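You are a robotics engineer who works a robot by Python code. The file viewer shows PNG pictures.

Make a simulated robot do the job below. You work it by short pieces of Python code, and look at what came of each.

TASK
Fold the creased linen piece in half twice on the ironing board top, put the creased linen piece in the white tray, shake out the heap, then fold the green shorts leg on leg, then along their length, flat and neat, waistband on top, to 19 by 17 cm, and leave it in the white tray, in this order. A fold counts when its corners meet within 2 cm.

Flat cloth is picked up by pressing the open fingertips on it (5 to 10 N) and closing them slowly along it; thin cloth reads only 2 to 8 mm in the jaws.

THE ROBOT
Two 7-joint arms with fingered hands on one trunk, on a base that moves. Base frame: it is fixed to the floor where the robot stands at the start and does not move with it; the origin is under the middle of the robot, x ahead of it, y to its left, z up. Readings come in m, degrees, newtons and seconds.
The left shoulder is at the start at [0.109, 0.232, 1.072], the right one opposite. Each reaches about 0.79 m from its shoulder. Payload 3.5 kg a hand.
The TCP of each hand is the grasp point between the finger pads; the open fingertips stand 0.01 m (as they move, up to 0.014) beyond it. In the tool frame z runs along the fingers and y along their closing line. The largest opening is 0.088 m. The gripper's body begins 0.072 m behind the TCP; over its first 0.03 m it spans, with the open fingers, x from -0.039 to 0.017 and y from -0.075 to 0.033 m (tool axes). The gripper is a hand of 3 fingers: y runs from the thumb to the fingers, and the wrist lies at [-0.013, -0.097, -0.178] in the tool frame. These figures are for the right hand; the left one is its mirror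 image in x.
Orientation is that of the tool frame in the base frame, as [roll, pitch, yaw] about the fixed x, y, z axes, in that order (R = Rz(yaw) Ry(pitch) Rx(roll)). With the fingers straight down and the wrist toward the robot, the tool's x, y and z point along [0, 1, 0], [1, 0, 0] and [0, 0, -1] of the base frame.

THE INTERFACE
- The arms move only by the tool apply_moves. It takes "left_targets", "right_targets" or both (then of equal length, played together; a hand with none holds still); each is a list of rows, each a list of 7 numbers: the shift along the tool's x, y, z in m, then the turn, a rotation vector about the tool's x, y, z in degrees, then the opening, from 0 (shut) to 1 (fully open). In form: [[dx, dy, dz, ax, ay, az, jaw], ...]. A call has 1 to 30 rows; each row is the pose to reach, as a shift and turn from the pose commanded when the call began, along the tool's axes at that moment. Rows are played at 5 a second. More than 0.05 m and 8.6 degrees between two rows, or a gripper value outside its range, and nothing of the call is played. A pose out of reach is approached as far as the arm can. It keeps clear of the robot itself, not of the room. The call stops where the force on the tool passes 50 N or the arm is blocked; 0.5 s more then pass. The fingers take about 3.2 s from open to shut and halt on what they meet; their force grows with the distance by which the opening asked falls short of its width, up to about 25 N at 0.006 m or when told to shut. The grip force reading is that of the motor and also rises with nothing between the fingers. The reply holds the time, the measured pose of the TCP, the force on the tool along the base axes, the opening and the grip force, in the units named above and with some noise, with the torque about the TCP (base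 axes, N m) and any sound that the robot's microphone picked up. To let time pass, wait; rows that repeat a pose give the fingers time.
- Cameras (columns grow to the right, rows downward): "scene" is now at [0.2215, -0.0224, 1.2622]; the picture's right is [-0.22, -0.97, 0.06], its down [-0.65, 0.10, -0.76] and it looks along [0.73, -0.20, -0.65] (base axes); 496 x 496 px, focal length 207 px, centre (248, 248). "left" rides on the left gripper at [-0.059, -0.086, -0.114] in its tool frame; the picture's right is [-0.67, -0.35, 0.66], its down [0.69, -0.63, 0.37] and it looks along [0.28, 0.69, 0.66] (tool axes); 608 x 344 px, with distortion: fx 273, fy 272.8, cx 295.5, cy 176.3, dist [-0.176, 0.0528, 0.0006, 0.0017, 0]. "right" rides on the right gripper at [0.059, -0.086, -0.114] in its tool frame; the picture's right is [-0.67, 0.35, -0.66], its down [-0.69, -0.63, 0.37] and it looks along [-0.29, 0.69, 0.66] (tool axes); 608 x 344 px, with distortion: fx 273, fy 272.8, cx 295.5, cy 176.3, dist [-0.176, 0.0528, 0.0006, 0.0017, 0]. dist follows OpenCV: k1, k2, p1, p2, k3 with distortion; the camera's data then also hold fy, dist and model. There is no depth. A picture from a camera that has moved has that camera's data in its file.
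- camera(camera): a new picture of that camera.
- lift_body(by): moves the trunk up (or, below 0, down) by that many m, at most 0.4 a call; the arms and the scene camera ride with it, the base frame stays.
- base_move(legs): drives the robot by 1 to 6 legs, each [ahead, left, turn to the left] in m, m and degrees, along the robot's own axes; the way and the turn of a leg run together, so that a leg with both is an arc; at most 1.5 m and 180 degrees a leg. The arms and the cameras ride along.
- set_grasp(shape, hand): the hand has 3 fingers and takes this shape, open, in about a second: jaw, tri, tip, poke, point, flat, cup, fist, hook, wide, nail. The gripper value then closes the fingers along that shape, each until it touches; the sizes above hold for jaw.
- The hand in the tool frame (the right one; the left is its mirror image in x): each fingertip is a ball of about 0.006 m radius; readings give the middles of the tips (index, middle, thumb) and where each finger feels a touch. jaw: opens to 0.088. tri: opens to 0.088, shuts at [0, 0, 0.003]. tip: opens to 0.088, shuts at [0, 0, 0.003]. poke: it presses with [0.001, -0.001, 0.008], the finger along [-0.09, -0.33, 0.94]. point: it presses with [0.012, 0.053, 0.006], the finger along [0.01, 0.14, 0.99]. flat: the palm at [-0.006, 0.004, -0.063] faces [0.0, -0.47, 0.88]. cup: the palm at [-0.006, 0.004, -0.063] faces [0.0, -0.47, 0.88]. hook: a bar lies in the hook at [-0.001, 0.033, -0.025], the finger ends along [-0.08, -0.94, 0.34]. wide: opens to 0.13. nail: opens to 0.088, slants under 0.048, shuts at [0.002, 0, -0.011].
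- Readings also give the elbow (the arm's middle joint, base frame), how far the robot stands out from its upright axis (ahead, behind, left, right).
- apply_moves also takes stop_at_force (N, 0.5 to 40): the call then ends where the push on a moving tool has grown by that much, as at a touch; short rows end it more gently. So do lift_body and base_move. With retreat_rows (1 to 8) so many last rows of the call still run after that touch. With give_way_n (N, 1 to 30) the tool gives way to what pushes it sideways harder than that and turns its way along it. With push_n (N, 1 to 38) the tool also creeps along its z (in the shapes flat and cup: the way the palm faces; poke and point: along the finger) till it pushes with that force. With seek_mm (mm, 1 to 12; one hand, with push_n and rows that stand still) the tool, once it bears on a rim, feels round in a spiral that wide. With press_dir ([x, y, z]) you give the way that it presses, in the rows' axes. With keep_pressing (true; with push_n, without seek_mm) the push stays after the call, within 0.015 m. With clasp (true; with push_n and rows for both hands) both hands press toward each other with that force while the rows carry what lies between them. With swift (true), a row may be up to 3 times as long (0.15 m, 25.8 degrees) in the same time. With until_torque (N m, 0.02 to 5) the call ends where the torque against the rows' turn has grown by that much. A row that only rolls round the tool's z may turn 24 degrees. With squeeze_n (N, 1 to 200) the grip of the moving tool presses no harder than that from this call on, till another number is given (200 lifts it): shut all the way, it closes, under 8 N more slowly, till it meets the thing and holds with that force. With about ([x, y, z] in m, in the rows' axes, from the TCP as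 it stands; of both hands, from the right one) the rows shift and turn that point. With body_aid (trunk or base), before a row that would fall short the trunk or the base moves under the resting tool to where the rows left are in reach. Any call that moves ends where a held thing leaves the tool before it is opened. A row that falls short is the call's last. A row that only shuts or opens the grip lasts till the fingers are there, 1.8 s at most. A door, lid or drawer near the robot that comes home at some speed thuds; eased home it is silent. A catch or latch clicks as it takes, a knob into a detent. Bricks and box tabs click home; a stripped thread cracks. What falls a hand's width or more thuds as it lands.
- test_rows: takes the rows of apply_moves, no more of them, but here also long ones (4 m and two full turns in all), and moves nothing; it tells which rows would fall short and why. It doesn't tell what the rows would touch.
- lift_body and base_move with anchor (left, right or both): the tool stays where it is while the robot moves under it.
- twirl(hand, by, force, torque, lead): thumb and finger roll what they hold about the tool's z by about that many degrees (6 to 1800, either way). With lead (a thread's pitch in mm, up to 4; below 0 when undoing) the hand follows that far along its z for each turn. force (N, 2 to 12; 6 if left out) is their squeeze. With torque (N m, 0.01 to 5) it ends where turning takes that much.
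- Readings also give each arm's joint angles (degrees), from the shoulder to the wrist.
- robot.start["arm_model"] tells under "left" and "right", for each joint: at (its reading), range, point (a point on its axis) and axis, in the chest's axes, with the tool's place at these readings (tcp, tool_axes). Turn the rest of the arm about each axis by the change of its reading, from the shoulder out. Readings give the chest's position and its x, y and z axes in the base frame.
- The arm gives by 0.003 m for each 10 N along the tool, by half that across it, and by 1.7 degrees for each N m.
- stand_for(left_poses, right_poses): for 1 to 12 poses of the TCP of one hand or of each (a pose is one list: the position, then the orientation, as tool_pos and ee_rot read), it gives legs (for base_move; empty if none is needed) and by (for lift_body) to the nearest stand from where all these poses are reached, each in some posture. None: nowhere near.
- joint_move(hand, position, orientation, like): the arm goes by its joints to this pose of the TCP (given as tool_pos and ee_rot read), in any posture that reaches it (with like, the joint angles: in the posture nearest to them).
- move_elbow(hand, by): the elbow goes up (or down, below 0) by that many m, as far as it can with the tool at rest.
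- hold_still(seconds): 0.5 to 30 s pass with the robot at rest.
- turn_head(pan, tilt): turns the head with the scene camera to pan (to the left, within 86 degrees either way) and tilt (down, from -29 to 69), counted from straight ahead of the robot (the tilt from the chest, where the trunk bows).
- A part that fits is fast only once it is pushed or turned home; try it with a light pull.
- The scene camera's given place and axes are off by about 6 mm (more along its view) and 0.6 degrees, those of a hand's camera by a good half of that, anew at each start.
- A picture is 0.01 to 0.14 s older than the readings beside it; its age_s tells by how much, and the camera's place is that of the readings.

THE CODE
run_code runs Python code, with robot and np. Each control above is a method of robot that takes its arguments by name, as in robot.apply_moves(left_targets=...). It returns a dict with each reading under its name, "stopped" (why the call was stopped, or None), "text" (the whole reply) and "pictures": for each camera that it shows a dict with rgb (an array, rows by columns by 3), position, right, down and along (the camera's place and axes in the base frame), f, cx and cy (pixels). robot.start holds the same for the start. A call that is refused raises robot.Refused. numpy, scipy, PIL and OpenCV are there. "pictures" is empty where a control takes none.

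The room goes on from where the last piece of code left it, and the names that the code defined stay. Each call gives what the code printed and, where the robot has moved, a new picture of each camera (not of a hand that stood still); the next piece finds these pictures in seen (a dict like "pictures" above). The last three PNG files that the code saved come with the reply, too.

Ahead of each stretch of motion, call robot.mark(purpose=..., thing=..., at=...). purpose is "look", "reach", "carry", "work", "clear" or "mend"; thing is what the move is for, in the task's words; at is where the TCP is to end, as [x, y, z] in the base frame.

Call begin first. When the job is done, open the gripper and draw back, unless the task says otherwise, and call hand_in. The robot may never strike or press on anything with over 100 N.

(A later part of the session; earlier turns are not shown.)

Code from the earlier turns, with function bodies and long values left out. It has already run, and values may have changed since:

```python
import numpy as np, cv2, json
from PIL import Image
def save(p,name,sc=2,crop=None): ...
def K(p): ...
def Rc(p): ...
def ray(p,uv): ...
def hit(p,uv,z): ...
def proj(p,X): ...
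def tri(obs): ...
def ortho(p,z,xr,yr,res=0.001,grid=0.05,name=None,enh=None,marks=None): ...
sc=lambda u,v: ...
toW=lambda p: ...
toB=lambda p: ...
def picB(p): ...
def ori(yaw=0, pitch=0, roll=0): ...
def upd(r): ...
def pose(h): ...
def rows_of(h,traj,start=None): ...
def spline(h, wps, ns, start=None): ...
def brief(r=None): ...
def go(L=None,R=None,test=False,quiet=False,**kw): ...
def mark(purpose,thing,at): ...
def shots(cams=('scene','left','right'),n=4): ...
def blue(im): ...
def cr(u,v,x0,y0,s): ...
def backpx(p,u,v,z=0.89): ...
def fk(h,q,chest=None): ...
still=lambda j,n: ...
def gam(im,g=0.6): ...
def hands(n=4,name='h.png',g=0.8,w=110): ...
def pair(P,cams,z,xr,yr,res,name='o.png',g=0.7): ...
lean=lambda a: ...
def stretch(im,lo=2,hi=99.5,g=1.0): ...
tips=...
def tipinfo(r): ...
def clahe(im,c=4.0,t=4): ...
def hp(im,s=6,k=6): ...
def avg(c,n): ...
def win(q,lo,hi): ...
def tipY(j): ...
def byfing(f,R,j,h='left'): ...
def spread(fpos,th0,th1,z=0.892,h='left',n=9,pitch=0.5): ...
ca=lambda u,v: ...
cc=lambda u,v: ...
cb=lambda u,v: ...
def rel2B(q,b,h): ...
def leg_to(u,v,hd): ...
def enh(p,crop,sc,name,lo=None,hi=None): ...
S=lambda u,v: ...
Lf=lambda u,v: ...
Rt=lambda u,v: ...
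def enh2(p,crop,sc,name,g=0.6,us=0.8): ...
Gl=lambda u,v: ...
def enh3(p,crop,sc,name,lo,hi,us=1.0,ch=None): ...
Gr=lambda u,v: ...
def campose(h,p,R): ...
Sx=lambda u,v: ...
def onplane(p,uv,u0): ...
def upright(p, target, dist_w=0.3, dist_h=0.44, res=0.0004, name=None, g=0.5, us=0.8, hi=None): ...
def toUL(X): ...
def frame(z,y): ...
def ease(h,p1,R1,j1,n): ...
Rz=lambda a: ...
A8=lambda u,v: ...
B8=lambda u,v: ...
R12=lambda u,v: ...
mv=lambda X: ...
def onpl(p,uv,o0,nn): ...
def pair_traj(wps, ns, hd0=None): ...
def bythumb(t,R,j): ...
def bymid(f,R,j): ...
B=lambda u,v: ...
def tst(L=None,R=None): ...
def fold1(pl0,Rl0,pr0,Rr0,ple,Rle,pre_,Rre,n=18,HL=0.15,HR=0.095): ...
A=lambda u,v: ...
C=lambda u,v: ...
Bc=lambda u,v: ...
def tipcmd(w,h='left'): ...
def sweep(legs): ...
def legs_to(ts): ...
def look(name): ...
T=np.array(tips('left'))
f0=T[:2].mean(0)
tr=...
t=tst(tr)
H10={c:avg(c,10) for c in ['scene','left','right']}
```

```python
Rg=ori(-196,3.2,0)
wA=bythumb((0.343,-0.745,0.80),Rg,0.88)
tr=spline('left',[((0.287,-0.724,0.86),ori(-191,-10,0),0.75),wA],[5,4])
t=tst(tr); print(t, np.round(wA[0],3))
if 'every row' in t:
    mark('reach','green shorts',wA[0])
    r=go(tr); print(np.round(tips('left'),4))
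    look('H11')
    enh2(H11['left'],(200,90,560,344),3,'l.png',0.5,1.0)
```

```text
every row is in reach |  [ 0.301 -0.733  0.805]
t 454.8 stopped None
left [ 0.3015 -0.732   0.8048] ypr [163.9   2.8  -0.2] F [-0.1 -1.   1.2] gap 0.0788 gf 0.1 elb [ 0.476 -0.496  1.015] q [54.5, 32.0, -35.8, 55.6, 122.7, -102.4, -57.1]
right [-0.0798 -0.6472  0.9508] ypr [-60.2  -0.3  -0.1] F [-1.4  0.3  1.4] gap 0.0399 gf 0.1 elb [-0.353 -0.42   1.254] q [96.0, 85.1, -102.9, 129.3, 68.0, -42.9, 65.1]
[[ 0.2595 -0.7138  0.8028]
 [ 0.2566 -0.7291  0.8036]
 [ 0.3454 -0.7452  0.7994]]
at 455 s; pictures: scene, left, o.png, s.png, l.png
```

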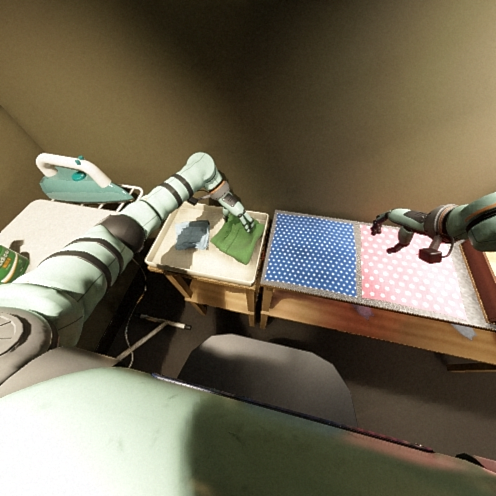

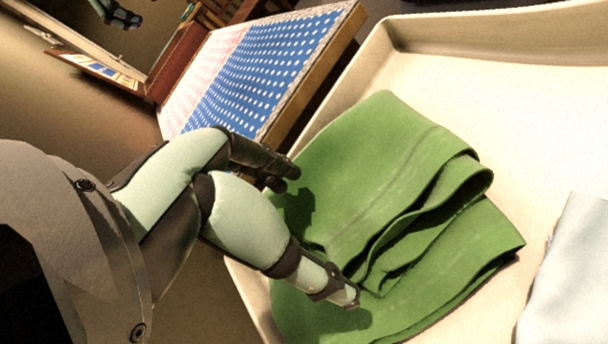

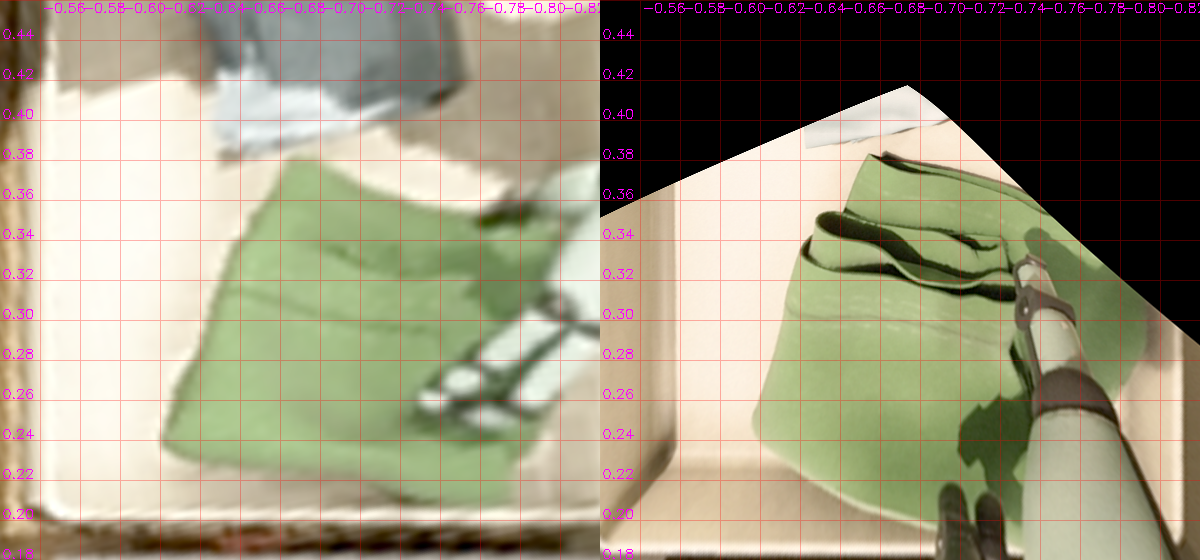

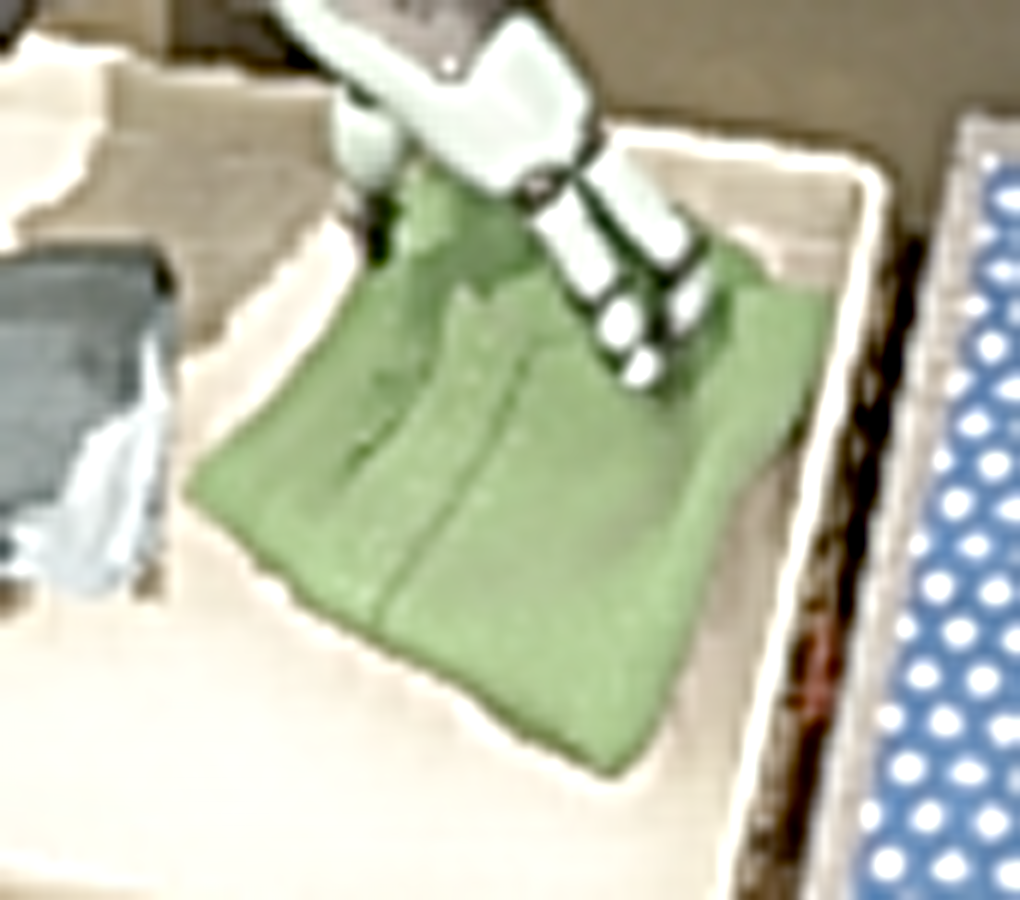

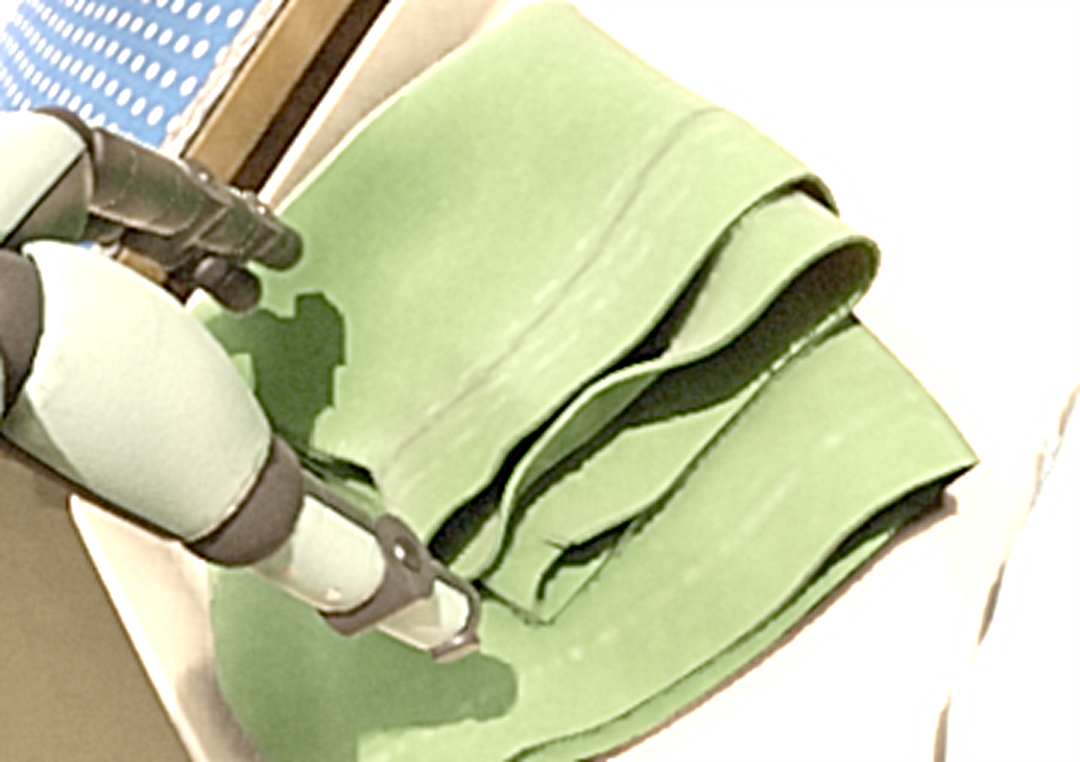

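```python
Rg=ori(-206,3.2,0)
tr=spline('left',[bythumb((0.333,-0.755,0.775),Rg,0.81)],[4])+[bythumb((0.333,-0.755,z),Rg,0.81) for z in [0.769,0.764,0.761,0.7585,0.757,0.7555,0.754]]
t=tst(tr); print(t)
if 'every row' in t:
    mark('work','green shorts',tr[-1][0])
    r=go(tr,stop_at_force=5); print(np.round(tips('left'),4)); print([l for l in r['text'].split('\n') if 'touch' in l])
    look('H12')
    enh2(H12['left'],(200,90,560,344),3,'l.png',0.5,1.0)
```

```text
every row is in reach | 
t 457.6 stopped None
left [ 0.2951 -0.7383  0.7603] ypr [1.543e+02 3.500e+00 1.000e-01] F [ 0.5 -0.9  5.2] gap 0.0718 gf 0.1 elb [ 0.412 -0.523  1.028] q [62.1, 21.0, -35.9, 27.6, 121.6, -106.9, -77.9]
right [-0.08   -0.6468  0.9509] ypr [-60.2  -0.2  -0.1] F [-0.6  0.2  1. ] gap 0.0399 gf 0.0 elb [-0.353 -0.42   1.254] q [95.9, 85.1, -102.9, 129.2, 68.0, -42.9, 65.1]
[[ 0.259  -0.7161  0.7603]
 [ 0.2526 -0.7289  0.7587]
 [ 0.334  -0.7563  0.7548]]
[]
at 458 s; pictures: scene, left, o.png, s.png, l.png
```

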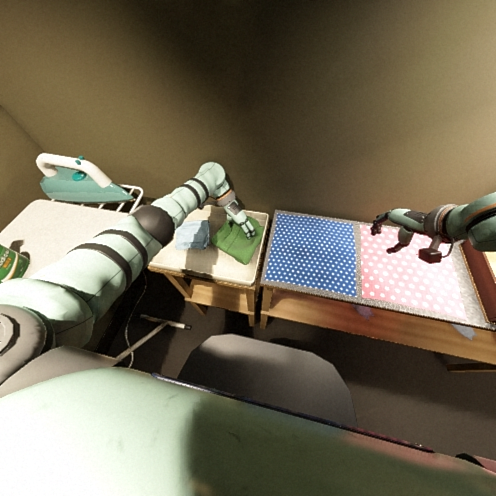

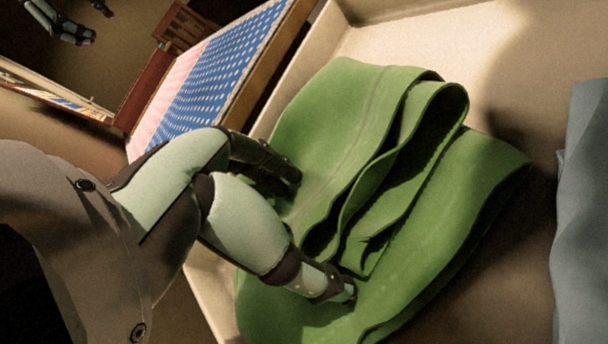

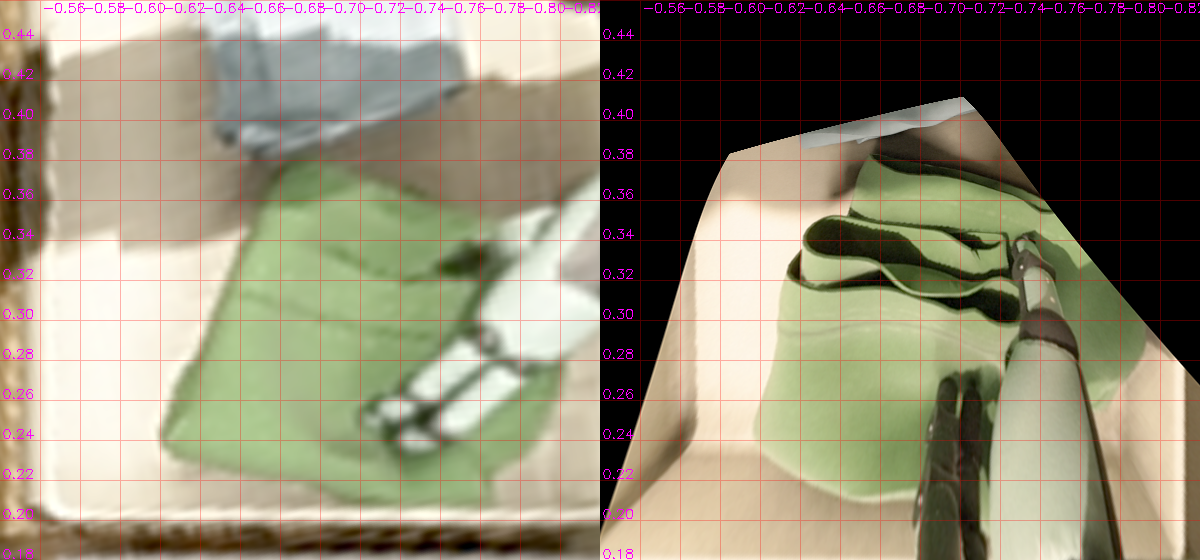

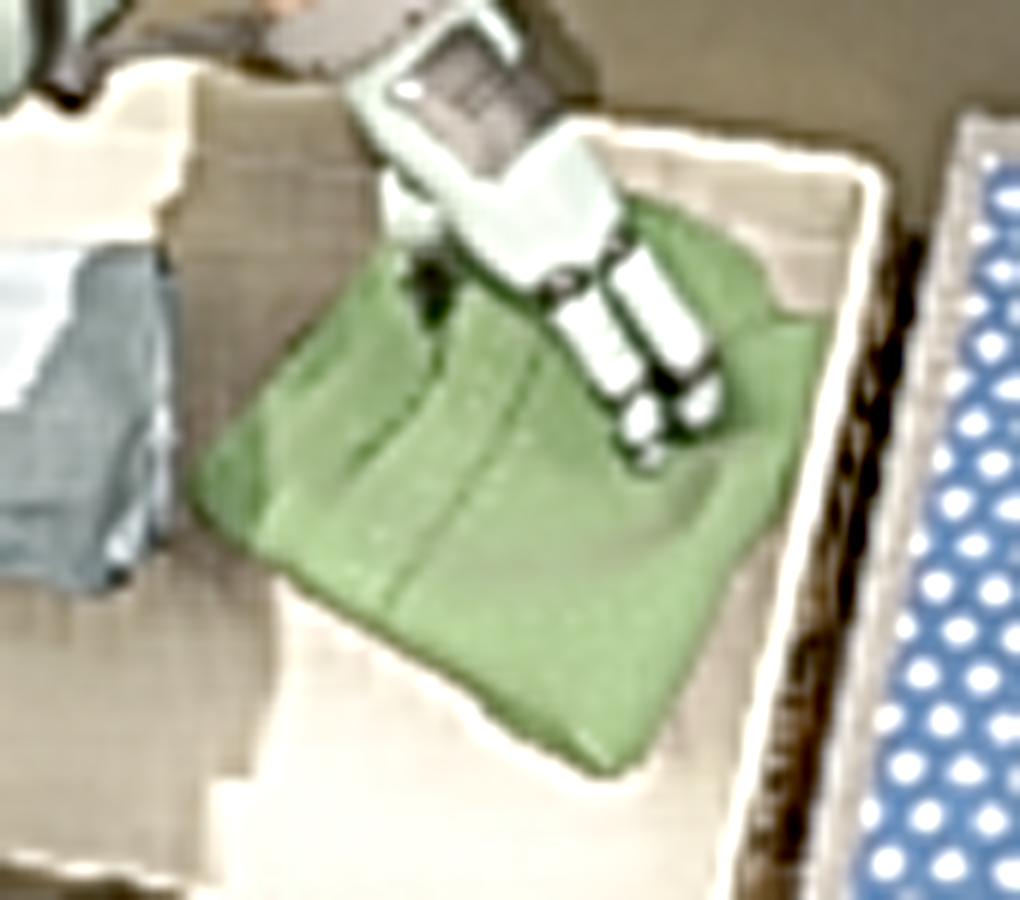

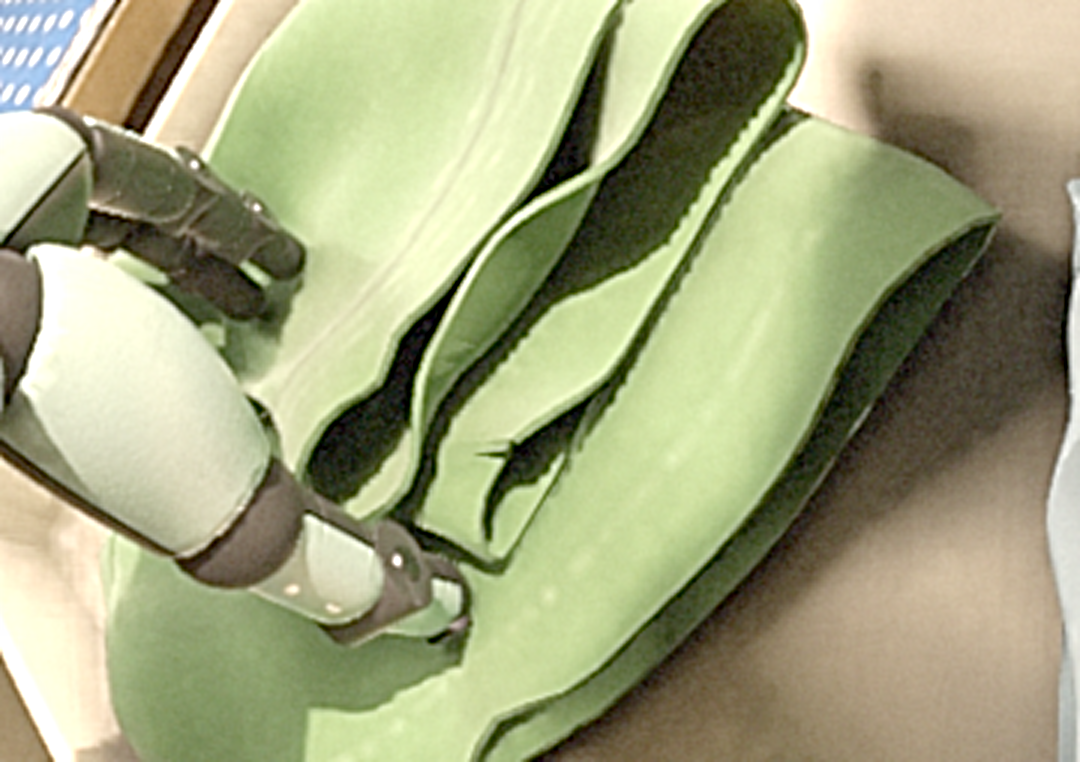

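```python
pS,RS,_=bythumb((0.333,-0.755,0.7542),ori(-206,3.2,0),0.81)
piv=np.array([0.193,-0.697,pS[2]])
def slide(a): return (piv+Rz(a)@(pS-piv)+np.array([-0.002*min(1,a/4),0,0]),Rz(a)@RS,0.81)
tr=[slide(a) for a in np.linspace(1.2,6,5)]
mark('work','green shorts',tr[-1][0])
r=go(tr); print(np.round(tips('left'),4))
look('H13')
enh2(H13['left'],(200,40,560,344),3,'l.png',0.5,1.0)
```

```text
t 459.1 stopped None
left [ 0.2972 -0.7263  0.7596] ypr [159.7   3.3   0.5] F [-0.2 -4.3  5.5] gap 0.0687 gf 0.1 elb [ 0.451 -0.498  1.004] q [54.4, 26.7, -35.8, 45.0, 120.1, -101.7, -68.5]
right [-0.08   -0.647   0.9508] ypr [-60.3  -0.3  -0.1] F [-0.7 -0.2  0.9] gap 0.0399 gf 0.1 elb [-0.353 -0.42   1.254] q [95.9, 85.0, -102.9, 129.2, 68.0, -42.9, 65.1]
[[ 0.26   -0.7074  0.7588]
 [ 0.2562 -0.7208  0.7594]
 [ 0.3354 -0.7409  0.7548]]
at 459 s; pictures: scene, left, o.png, s.png, l.png
```

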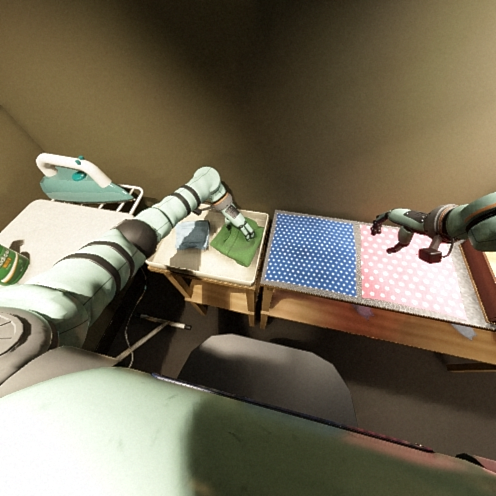

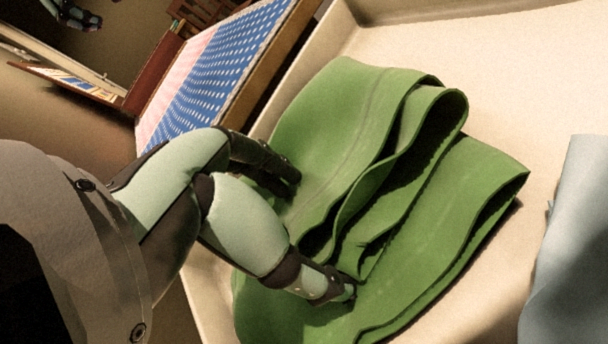

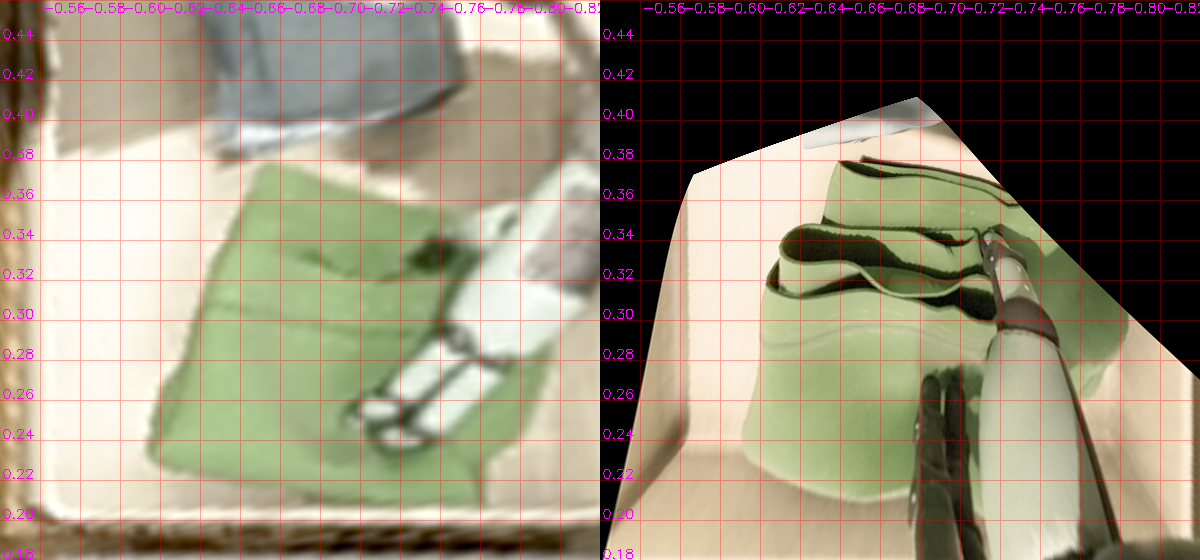

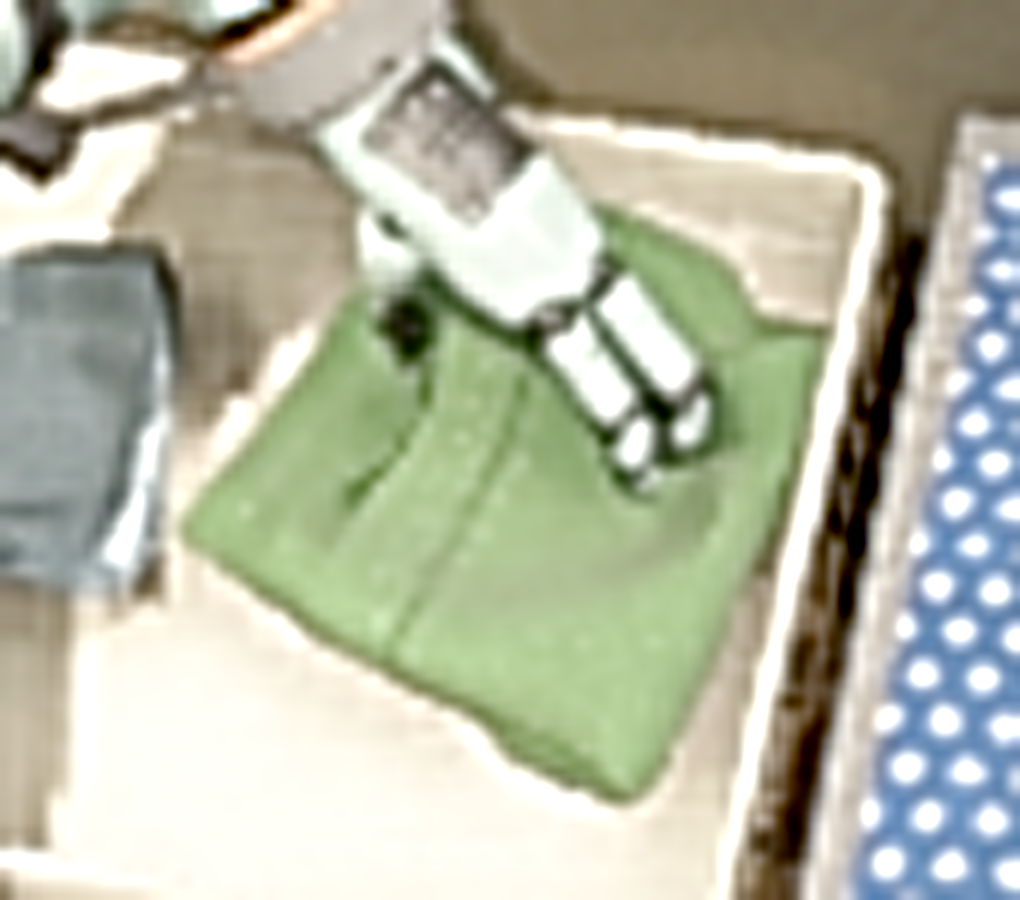

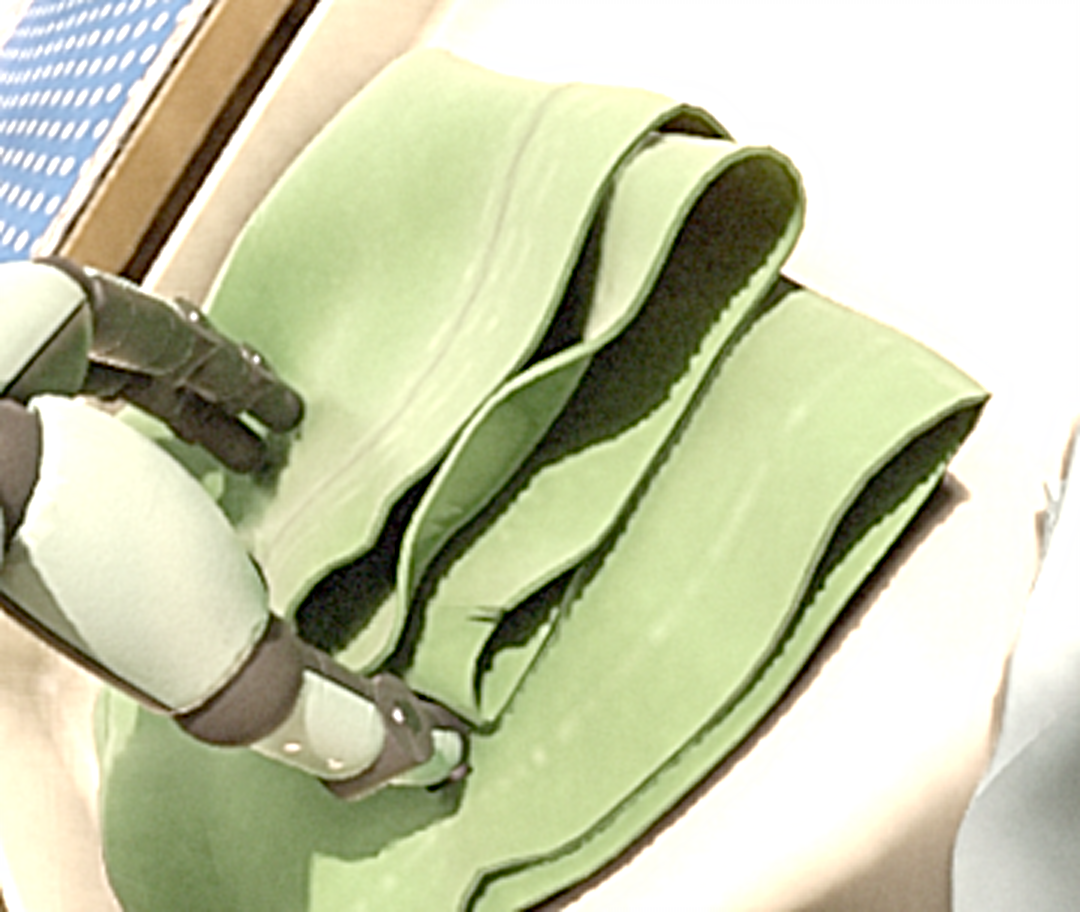

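```python
H13['left']=avg('left',10)
def n_(p,crop):
    im=p['f32'][crop[1]:crop[3],crop[0]:crop[2]]; m=(im[...,1]>im[...,0]+6); hi=np.percentile(im[...,1][m],99.5)
    o=np.clip(im/hi,0,1)**0.6*235; o=cv2.resize(o,None,fx=5,fy=5,interpolation=cv2.INTER_CUBIC); b=cv2.GaussianBlur(o,(0,0),7); return np.clip(o+1.5*(o-b),0,255).astype(np.uint8)
save(np.hstack([n_(H12['left'],(205,240,315,344)),n_(H13['left'],(205,240,315,344))]),'a.png',1)
save(np.hstack([n_(H12['left'],(400,110,545,290)),n_(H13['left'],(400,110,545,290))]),'b.png',1)
H13['right']=avg('right',6); enh2(H13['right'],(20,0,240,70),5,'r.png',0.6,1.0)
```

```text
at 459 s; pictures: a.png, b.png, r.png
```

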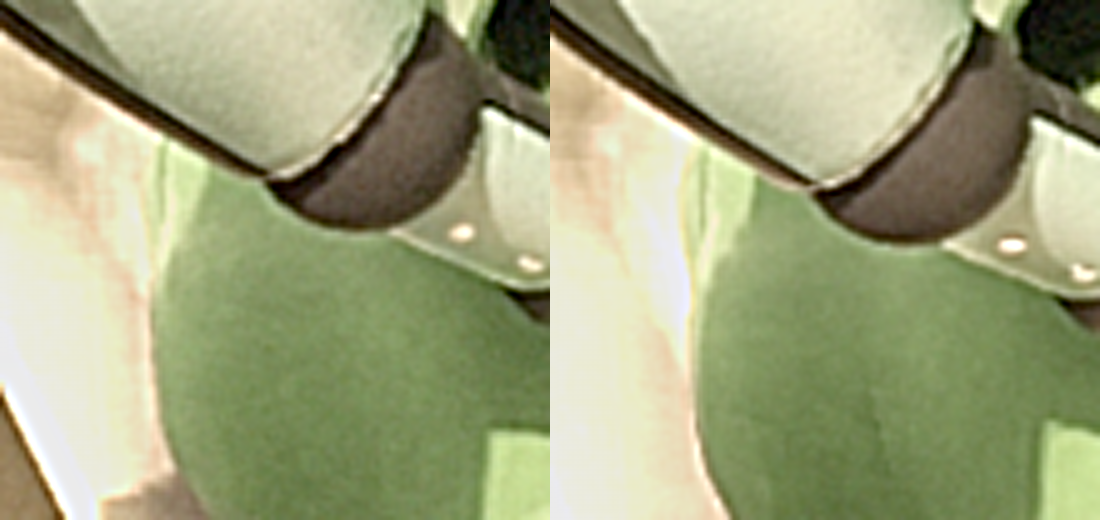

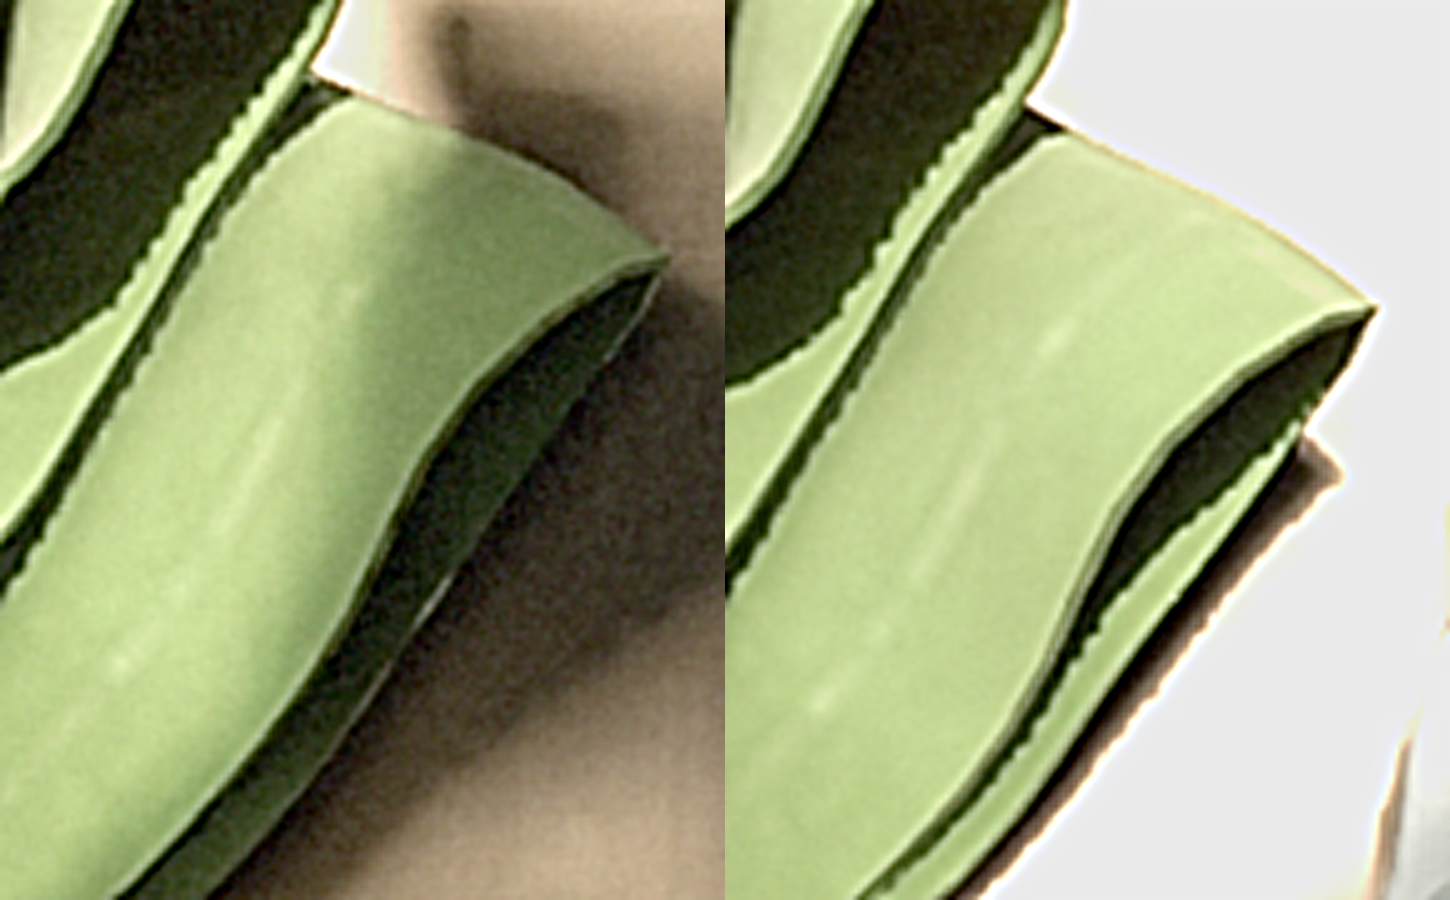

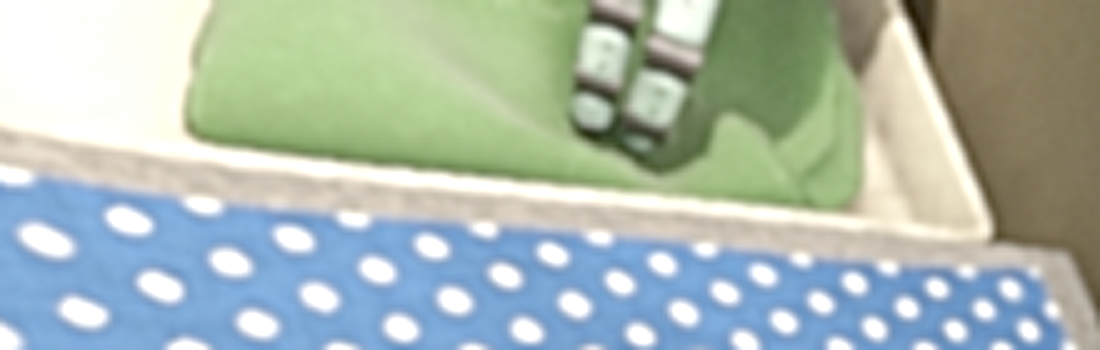

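```python
def slide2(a):
    p,R_,j=slide(a); return (p+np.array([0.003*(a-6)/6,0,0]),R_,j)
tr=[slide2(a) for a in np.linspace(7.2,12,5)]
mark('work','green shorts',tr[-1][0])
r=go(tr); print(np.round(tips('left'),4))
p_,R_=pose('left')
tr=spline('left',[(p_+[0,0,0.012],R_,0.81),(p_+[0.004,0,0.045],ori(-192,3,0),0.7),((0.385,-0.715,0.835),ori(-185,12,0),0.3)],[2,3,6])
t=tst(tr); print(t)
if 'every row' in t:
    mark('clear','green shorts',tr[-1][0])
    r=go(tr)
    look('H14')
    enh2(H14['left'],(200,60,560,344),3,'l.png',0.5,1.0)
```

```text
t 460.6 stopped None
left [ 0.3028 -0.7144  0.7598] ypr [ 1.659e+02  3.200e+00 -1.000e-01] F [-0.7 -3.1  5.9] gap 0.0685 gf 0.1 elb [ 0.477 -0.479  0.991] q [49.3, 30.6, -35.3, 55.4, 118.2, -96.7, -61.5]
right [-0.08   -0.647   0.9508] ypr [-60.3  -0.3  -0.1] F [-0.7 -0.2  0.8] gap 0.0399 gf 0.0 elb [-0.353 -0.42   1.254] q [96.0, 85.0, -102.9, 129.2, 68.0, -42.9, 65.0]
[[ 0.2637 -0.6992  0.7591]
 [ 0.2597 -0.7125  0.7588]
 [ 0.3424 -0.7248  0.7551]]
every row is in reach | 
t 464.0 stopped None
left [ 0.3862 -0.7145  0.8328] ypr [175.1  11.6  -0.2] F [ 1.8 -0.8 -0.7] gap 0.026 gf 0.0 elb [ 0.545 -0.452  1.014] q [45.0, 44.0, -27.1, 63.0, 133.9, -102.5, -55.3]
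right [-0.0793 -0.6472  0.9509] ypr [-60.3  -0.3  -0.1] F [-0.3 -0.   0.9] gap 0.0399 gf 0.0 elb [-0.353 -0.42   1.254] q [96.0, 85.1, -102.9, 129.2, 68.0, -42.9, 65.1]
at 464 s; pictures: scene, left, o.png, s.png, l.png
```

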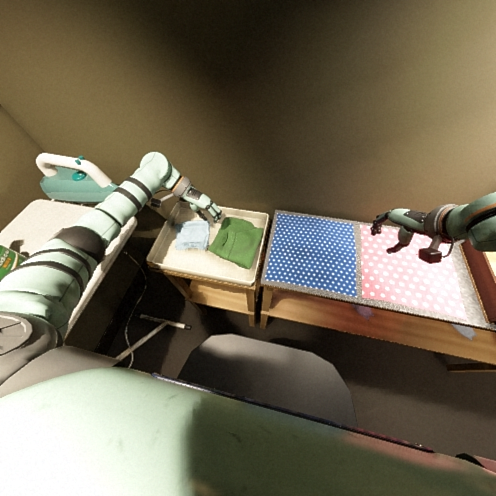

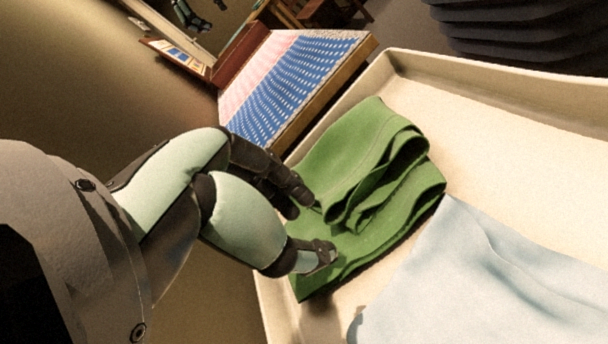

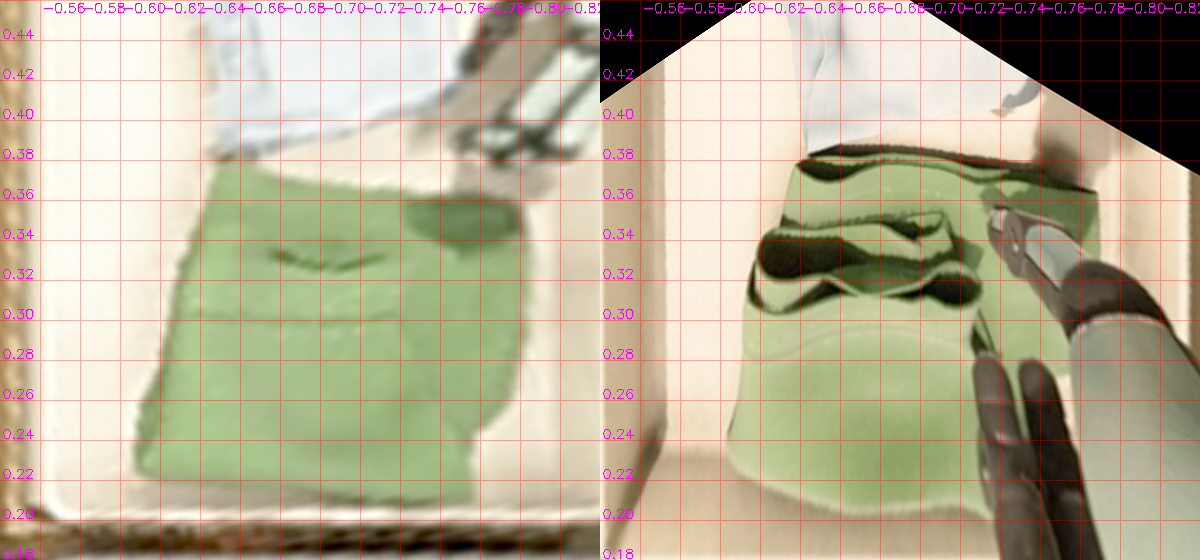

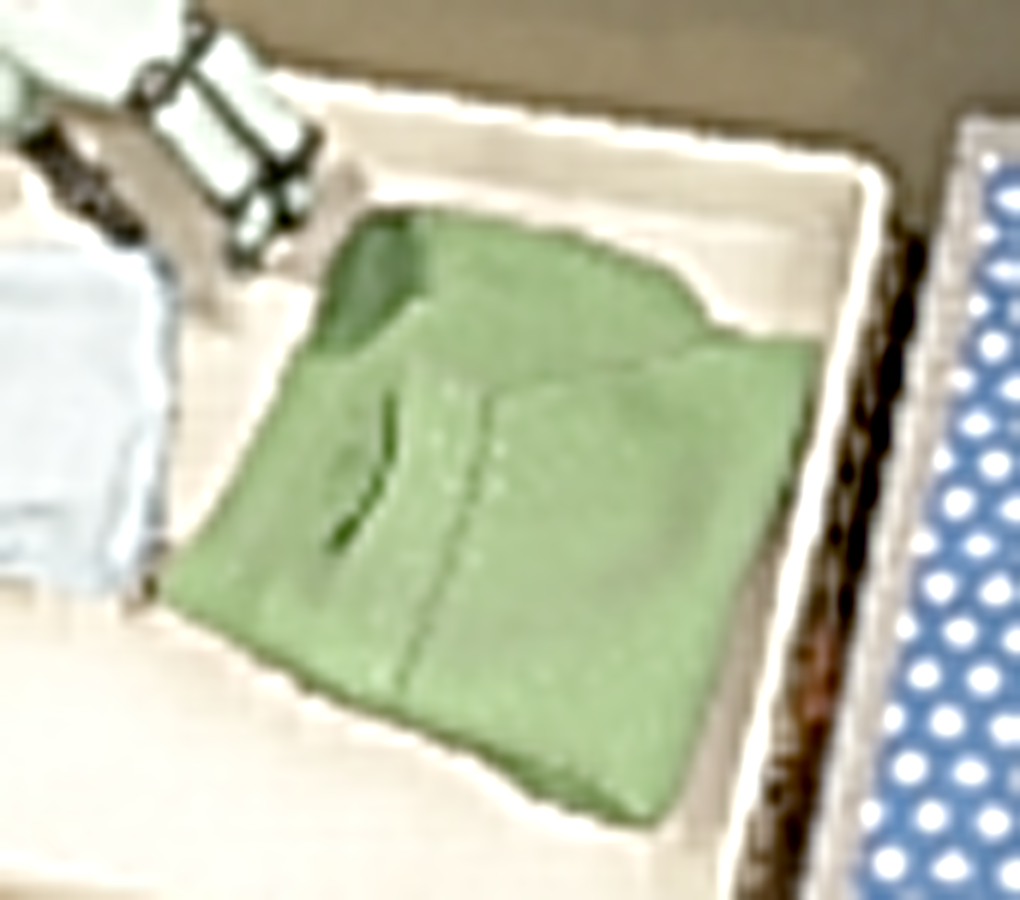

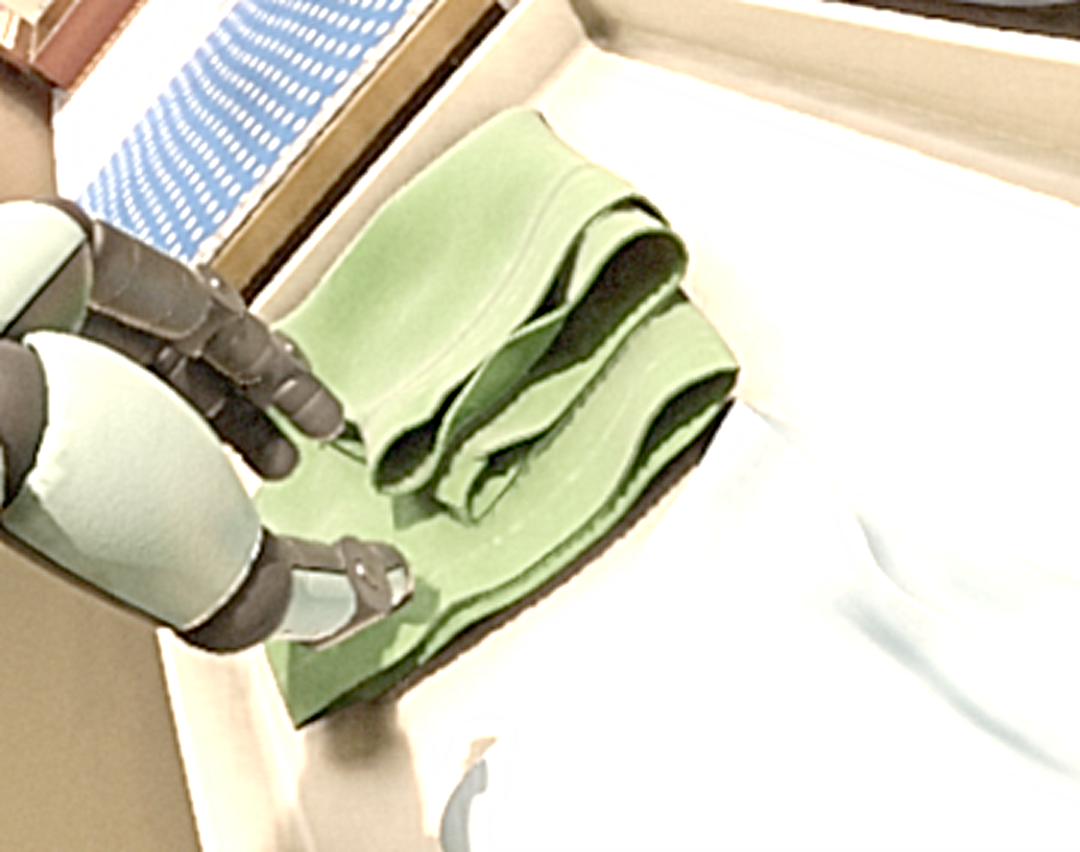

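```python
best=None
for yaw,pit,p in [(-112,32,(0.405,-0.60,0.812)),(-125,30,(0.41,-0.605,0.812)),(-100,30,(0.40,-0.60,0.812))]:
    tr=spline('left',[((0.395,-0.655,0.84),ori((yaw-185)/2,20,0),0.3),(p,ori(yaw,pit,0),0.3)],[7,7])
    t=tst(tr); q=campose('left',p,ori(yaw,pit,0)); print(yaw,t,np.round(q['position'],3),np.round(proj(q,np.array([[0.378,-0.62,0.75],[0.23,-0.59,0.75],[0.365,-0.77,0.75]]))))
    if best is None and 'every row' in t: best=tr
if best is not None:
    mark('look','green shorts',best[-1][0])
    r=go(best,stop_at_force=10) if False else go(best)
    H15={c:avg(c,10) for c in ['scene','left']}
    enh2(H15['left'],(250,30,520,260),4,'l.png',0.5,1.0)
```

```text
-112 every row is in reach |  [ 0.4   -0.454  0.863] [[387. 243.]
 [528.  85.]
 [330. 199.]]
-125 every row is in reach |  [ 0.437 -0.463  0.868] [[385. 239.]
 [484.  90.]
 [309. 217.]]
-100 every row is in reach |  [ 0.365 -0.46   0.868] [[388. 244.]
 [579.  81.]
 [344. 178.]]
t 467.3 stopped None
left [ 0.4045 -0.5995  0.8127] ypr [-1.12e+02  3.19e+01  1.00e-01] F [ 1.  -1.  -1.8] gap 0.0262 gf 0.1 elb [ 0.521 -0.155  0.916] q [-15.7, 29.9, -1.0, 120.8, 59.3, -32.5, -16.1]
right [-0.0794 -0.6473  0.9508] ypr [-60.3  -0.3  -0.1] F [-0.1 -0.6 -0.5] gap 0.0399 gf 0.0 elb [-0.352 -0.421  1.254] q [96.1, 84.9, -102.9, 129.0, 68.4, -42.9, 64.7]
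at 467 s; pictures: scene, left, l.png
```

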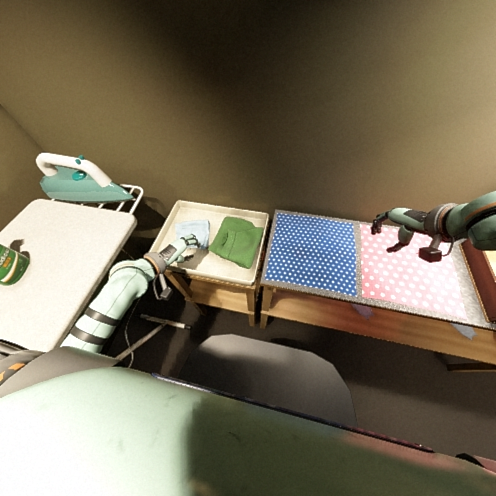

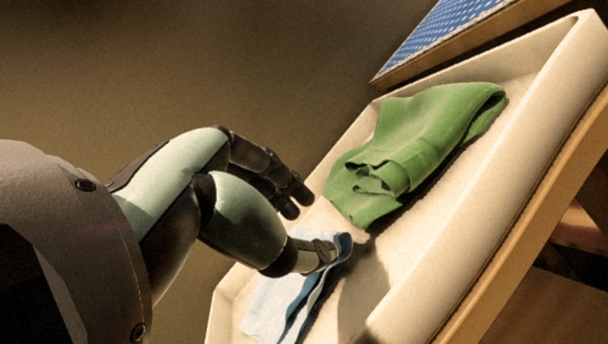

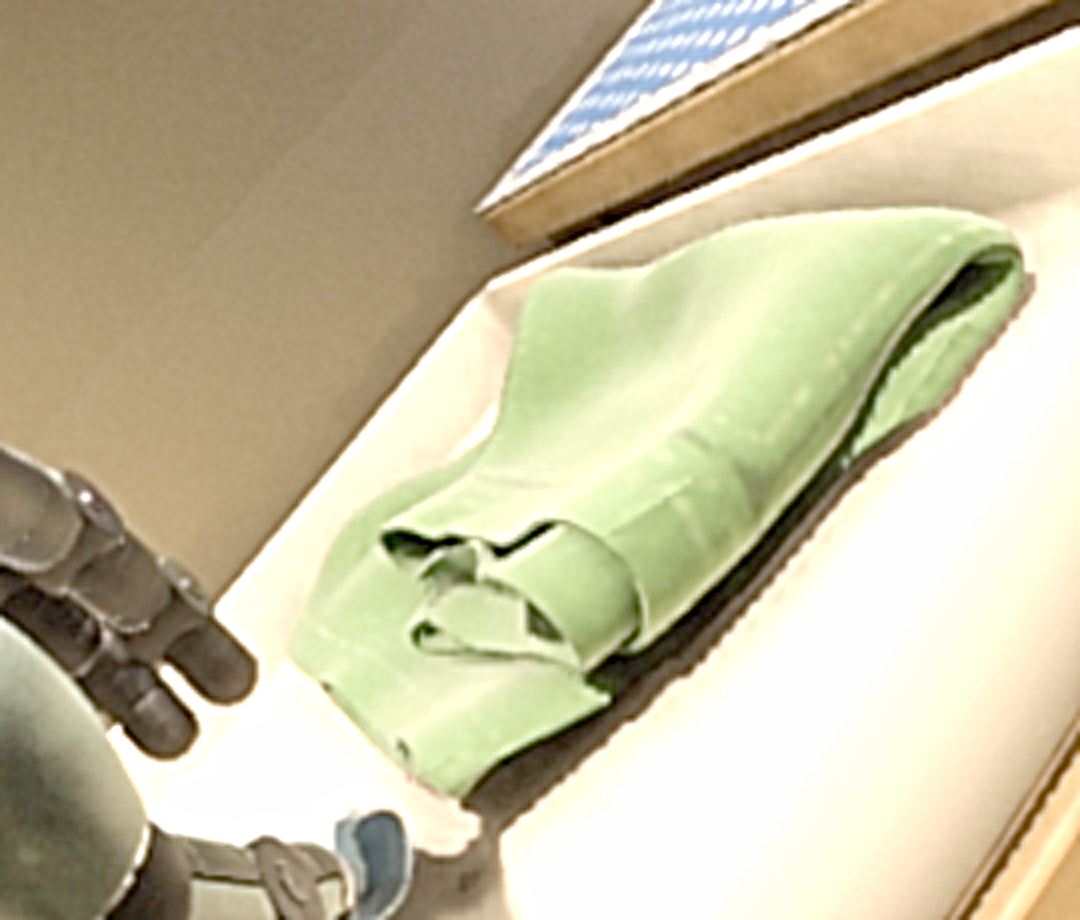

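```python
H15['left']=avg('left',20)
def vview(p,tgt,f=1500,W=1300,Hh=600,g=0.45,name='a.png',hi=None):
    o=np.array(p['position']); a=np.array(tgt)-o; a/=np.linalg.norm(a); rt=np.cross(a,[0,0,1]); rt/=np.linalg.norm(rt); dn=np.cross(a,rt)
    X,Y=np.meshgrid(np.arange(W)-W/2,np.arange(Hh)-Hh/2)
    P=o+0.2*(a+X[...,None]*rt/f+Y[...,None]*dn/f)
    uv=proj(p,P.reshape(-1,3)).reshape(Hh,W,2).astype(np.float32)
    im=cv2.remap(p['f32'],uv[...,0],uv[...,1],cv2.INTER_CUBIC)
    im=np.clip(im/(hi or 255),0,1)**g*255; b=cv2.GaussianBlur(im,(0,0),7); im=np.clip(im+0.8*(im-b),0,255).astype(np.uint8)
    Image.fromarray(im).save(name); return lambda x,y:(o,a+(x-W/2)*rt/f+(y-Hh/2)*dn/f)
vr=vview(H15['left'],(0.315,-0.62,0.757),f=1500,hi=200)
vview(H15['left'],(0.35,-0.62,0.752),f=3000,g=0.6,hi=100,name='b.png')
vview(H14['left'],(0.37,-0.69,0.755),f=1500,g=0.6,hi=120,name='c.png')
```

```text
at 467 s; pictures: a.png, b.png, c.png
```

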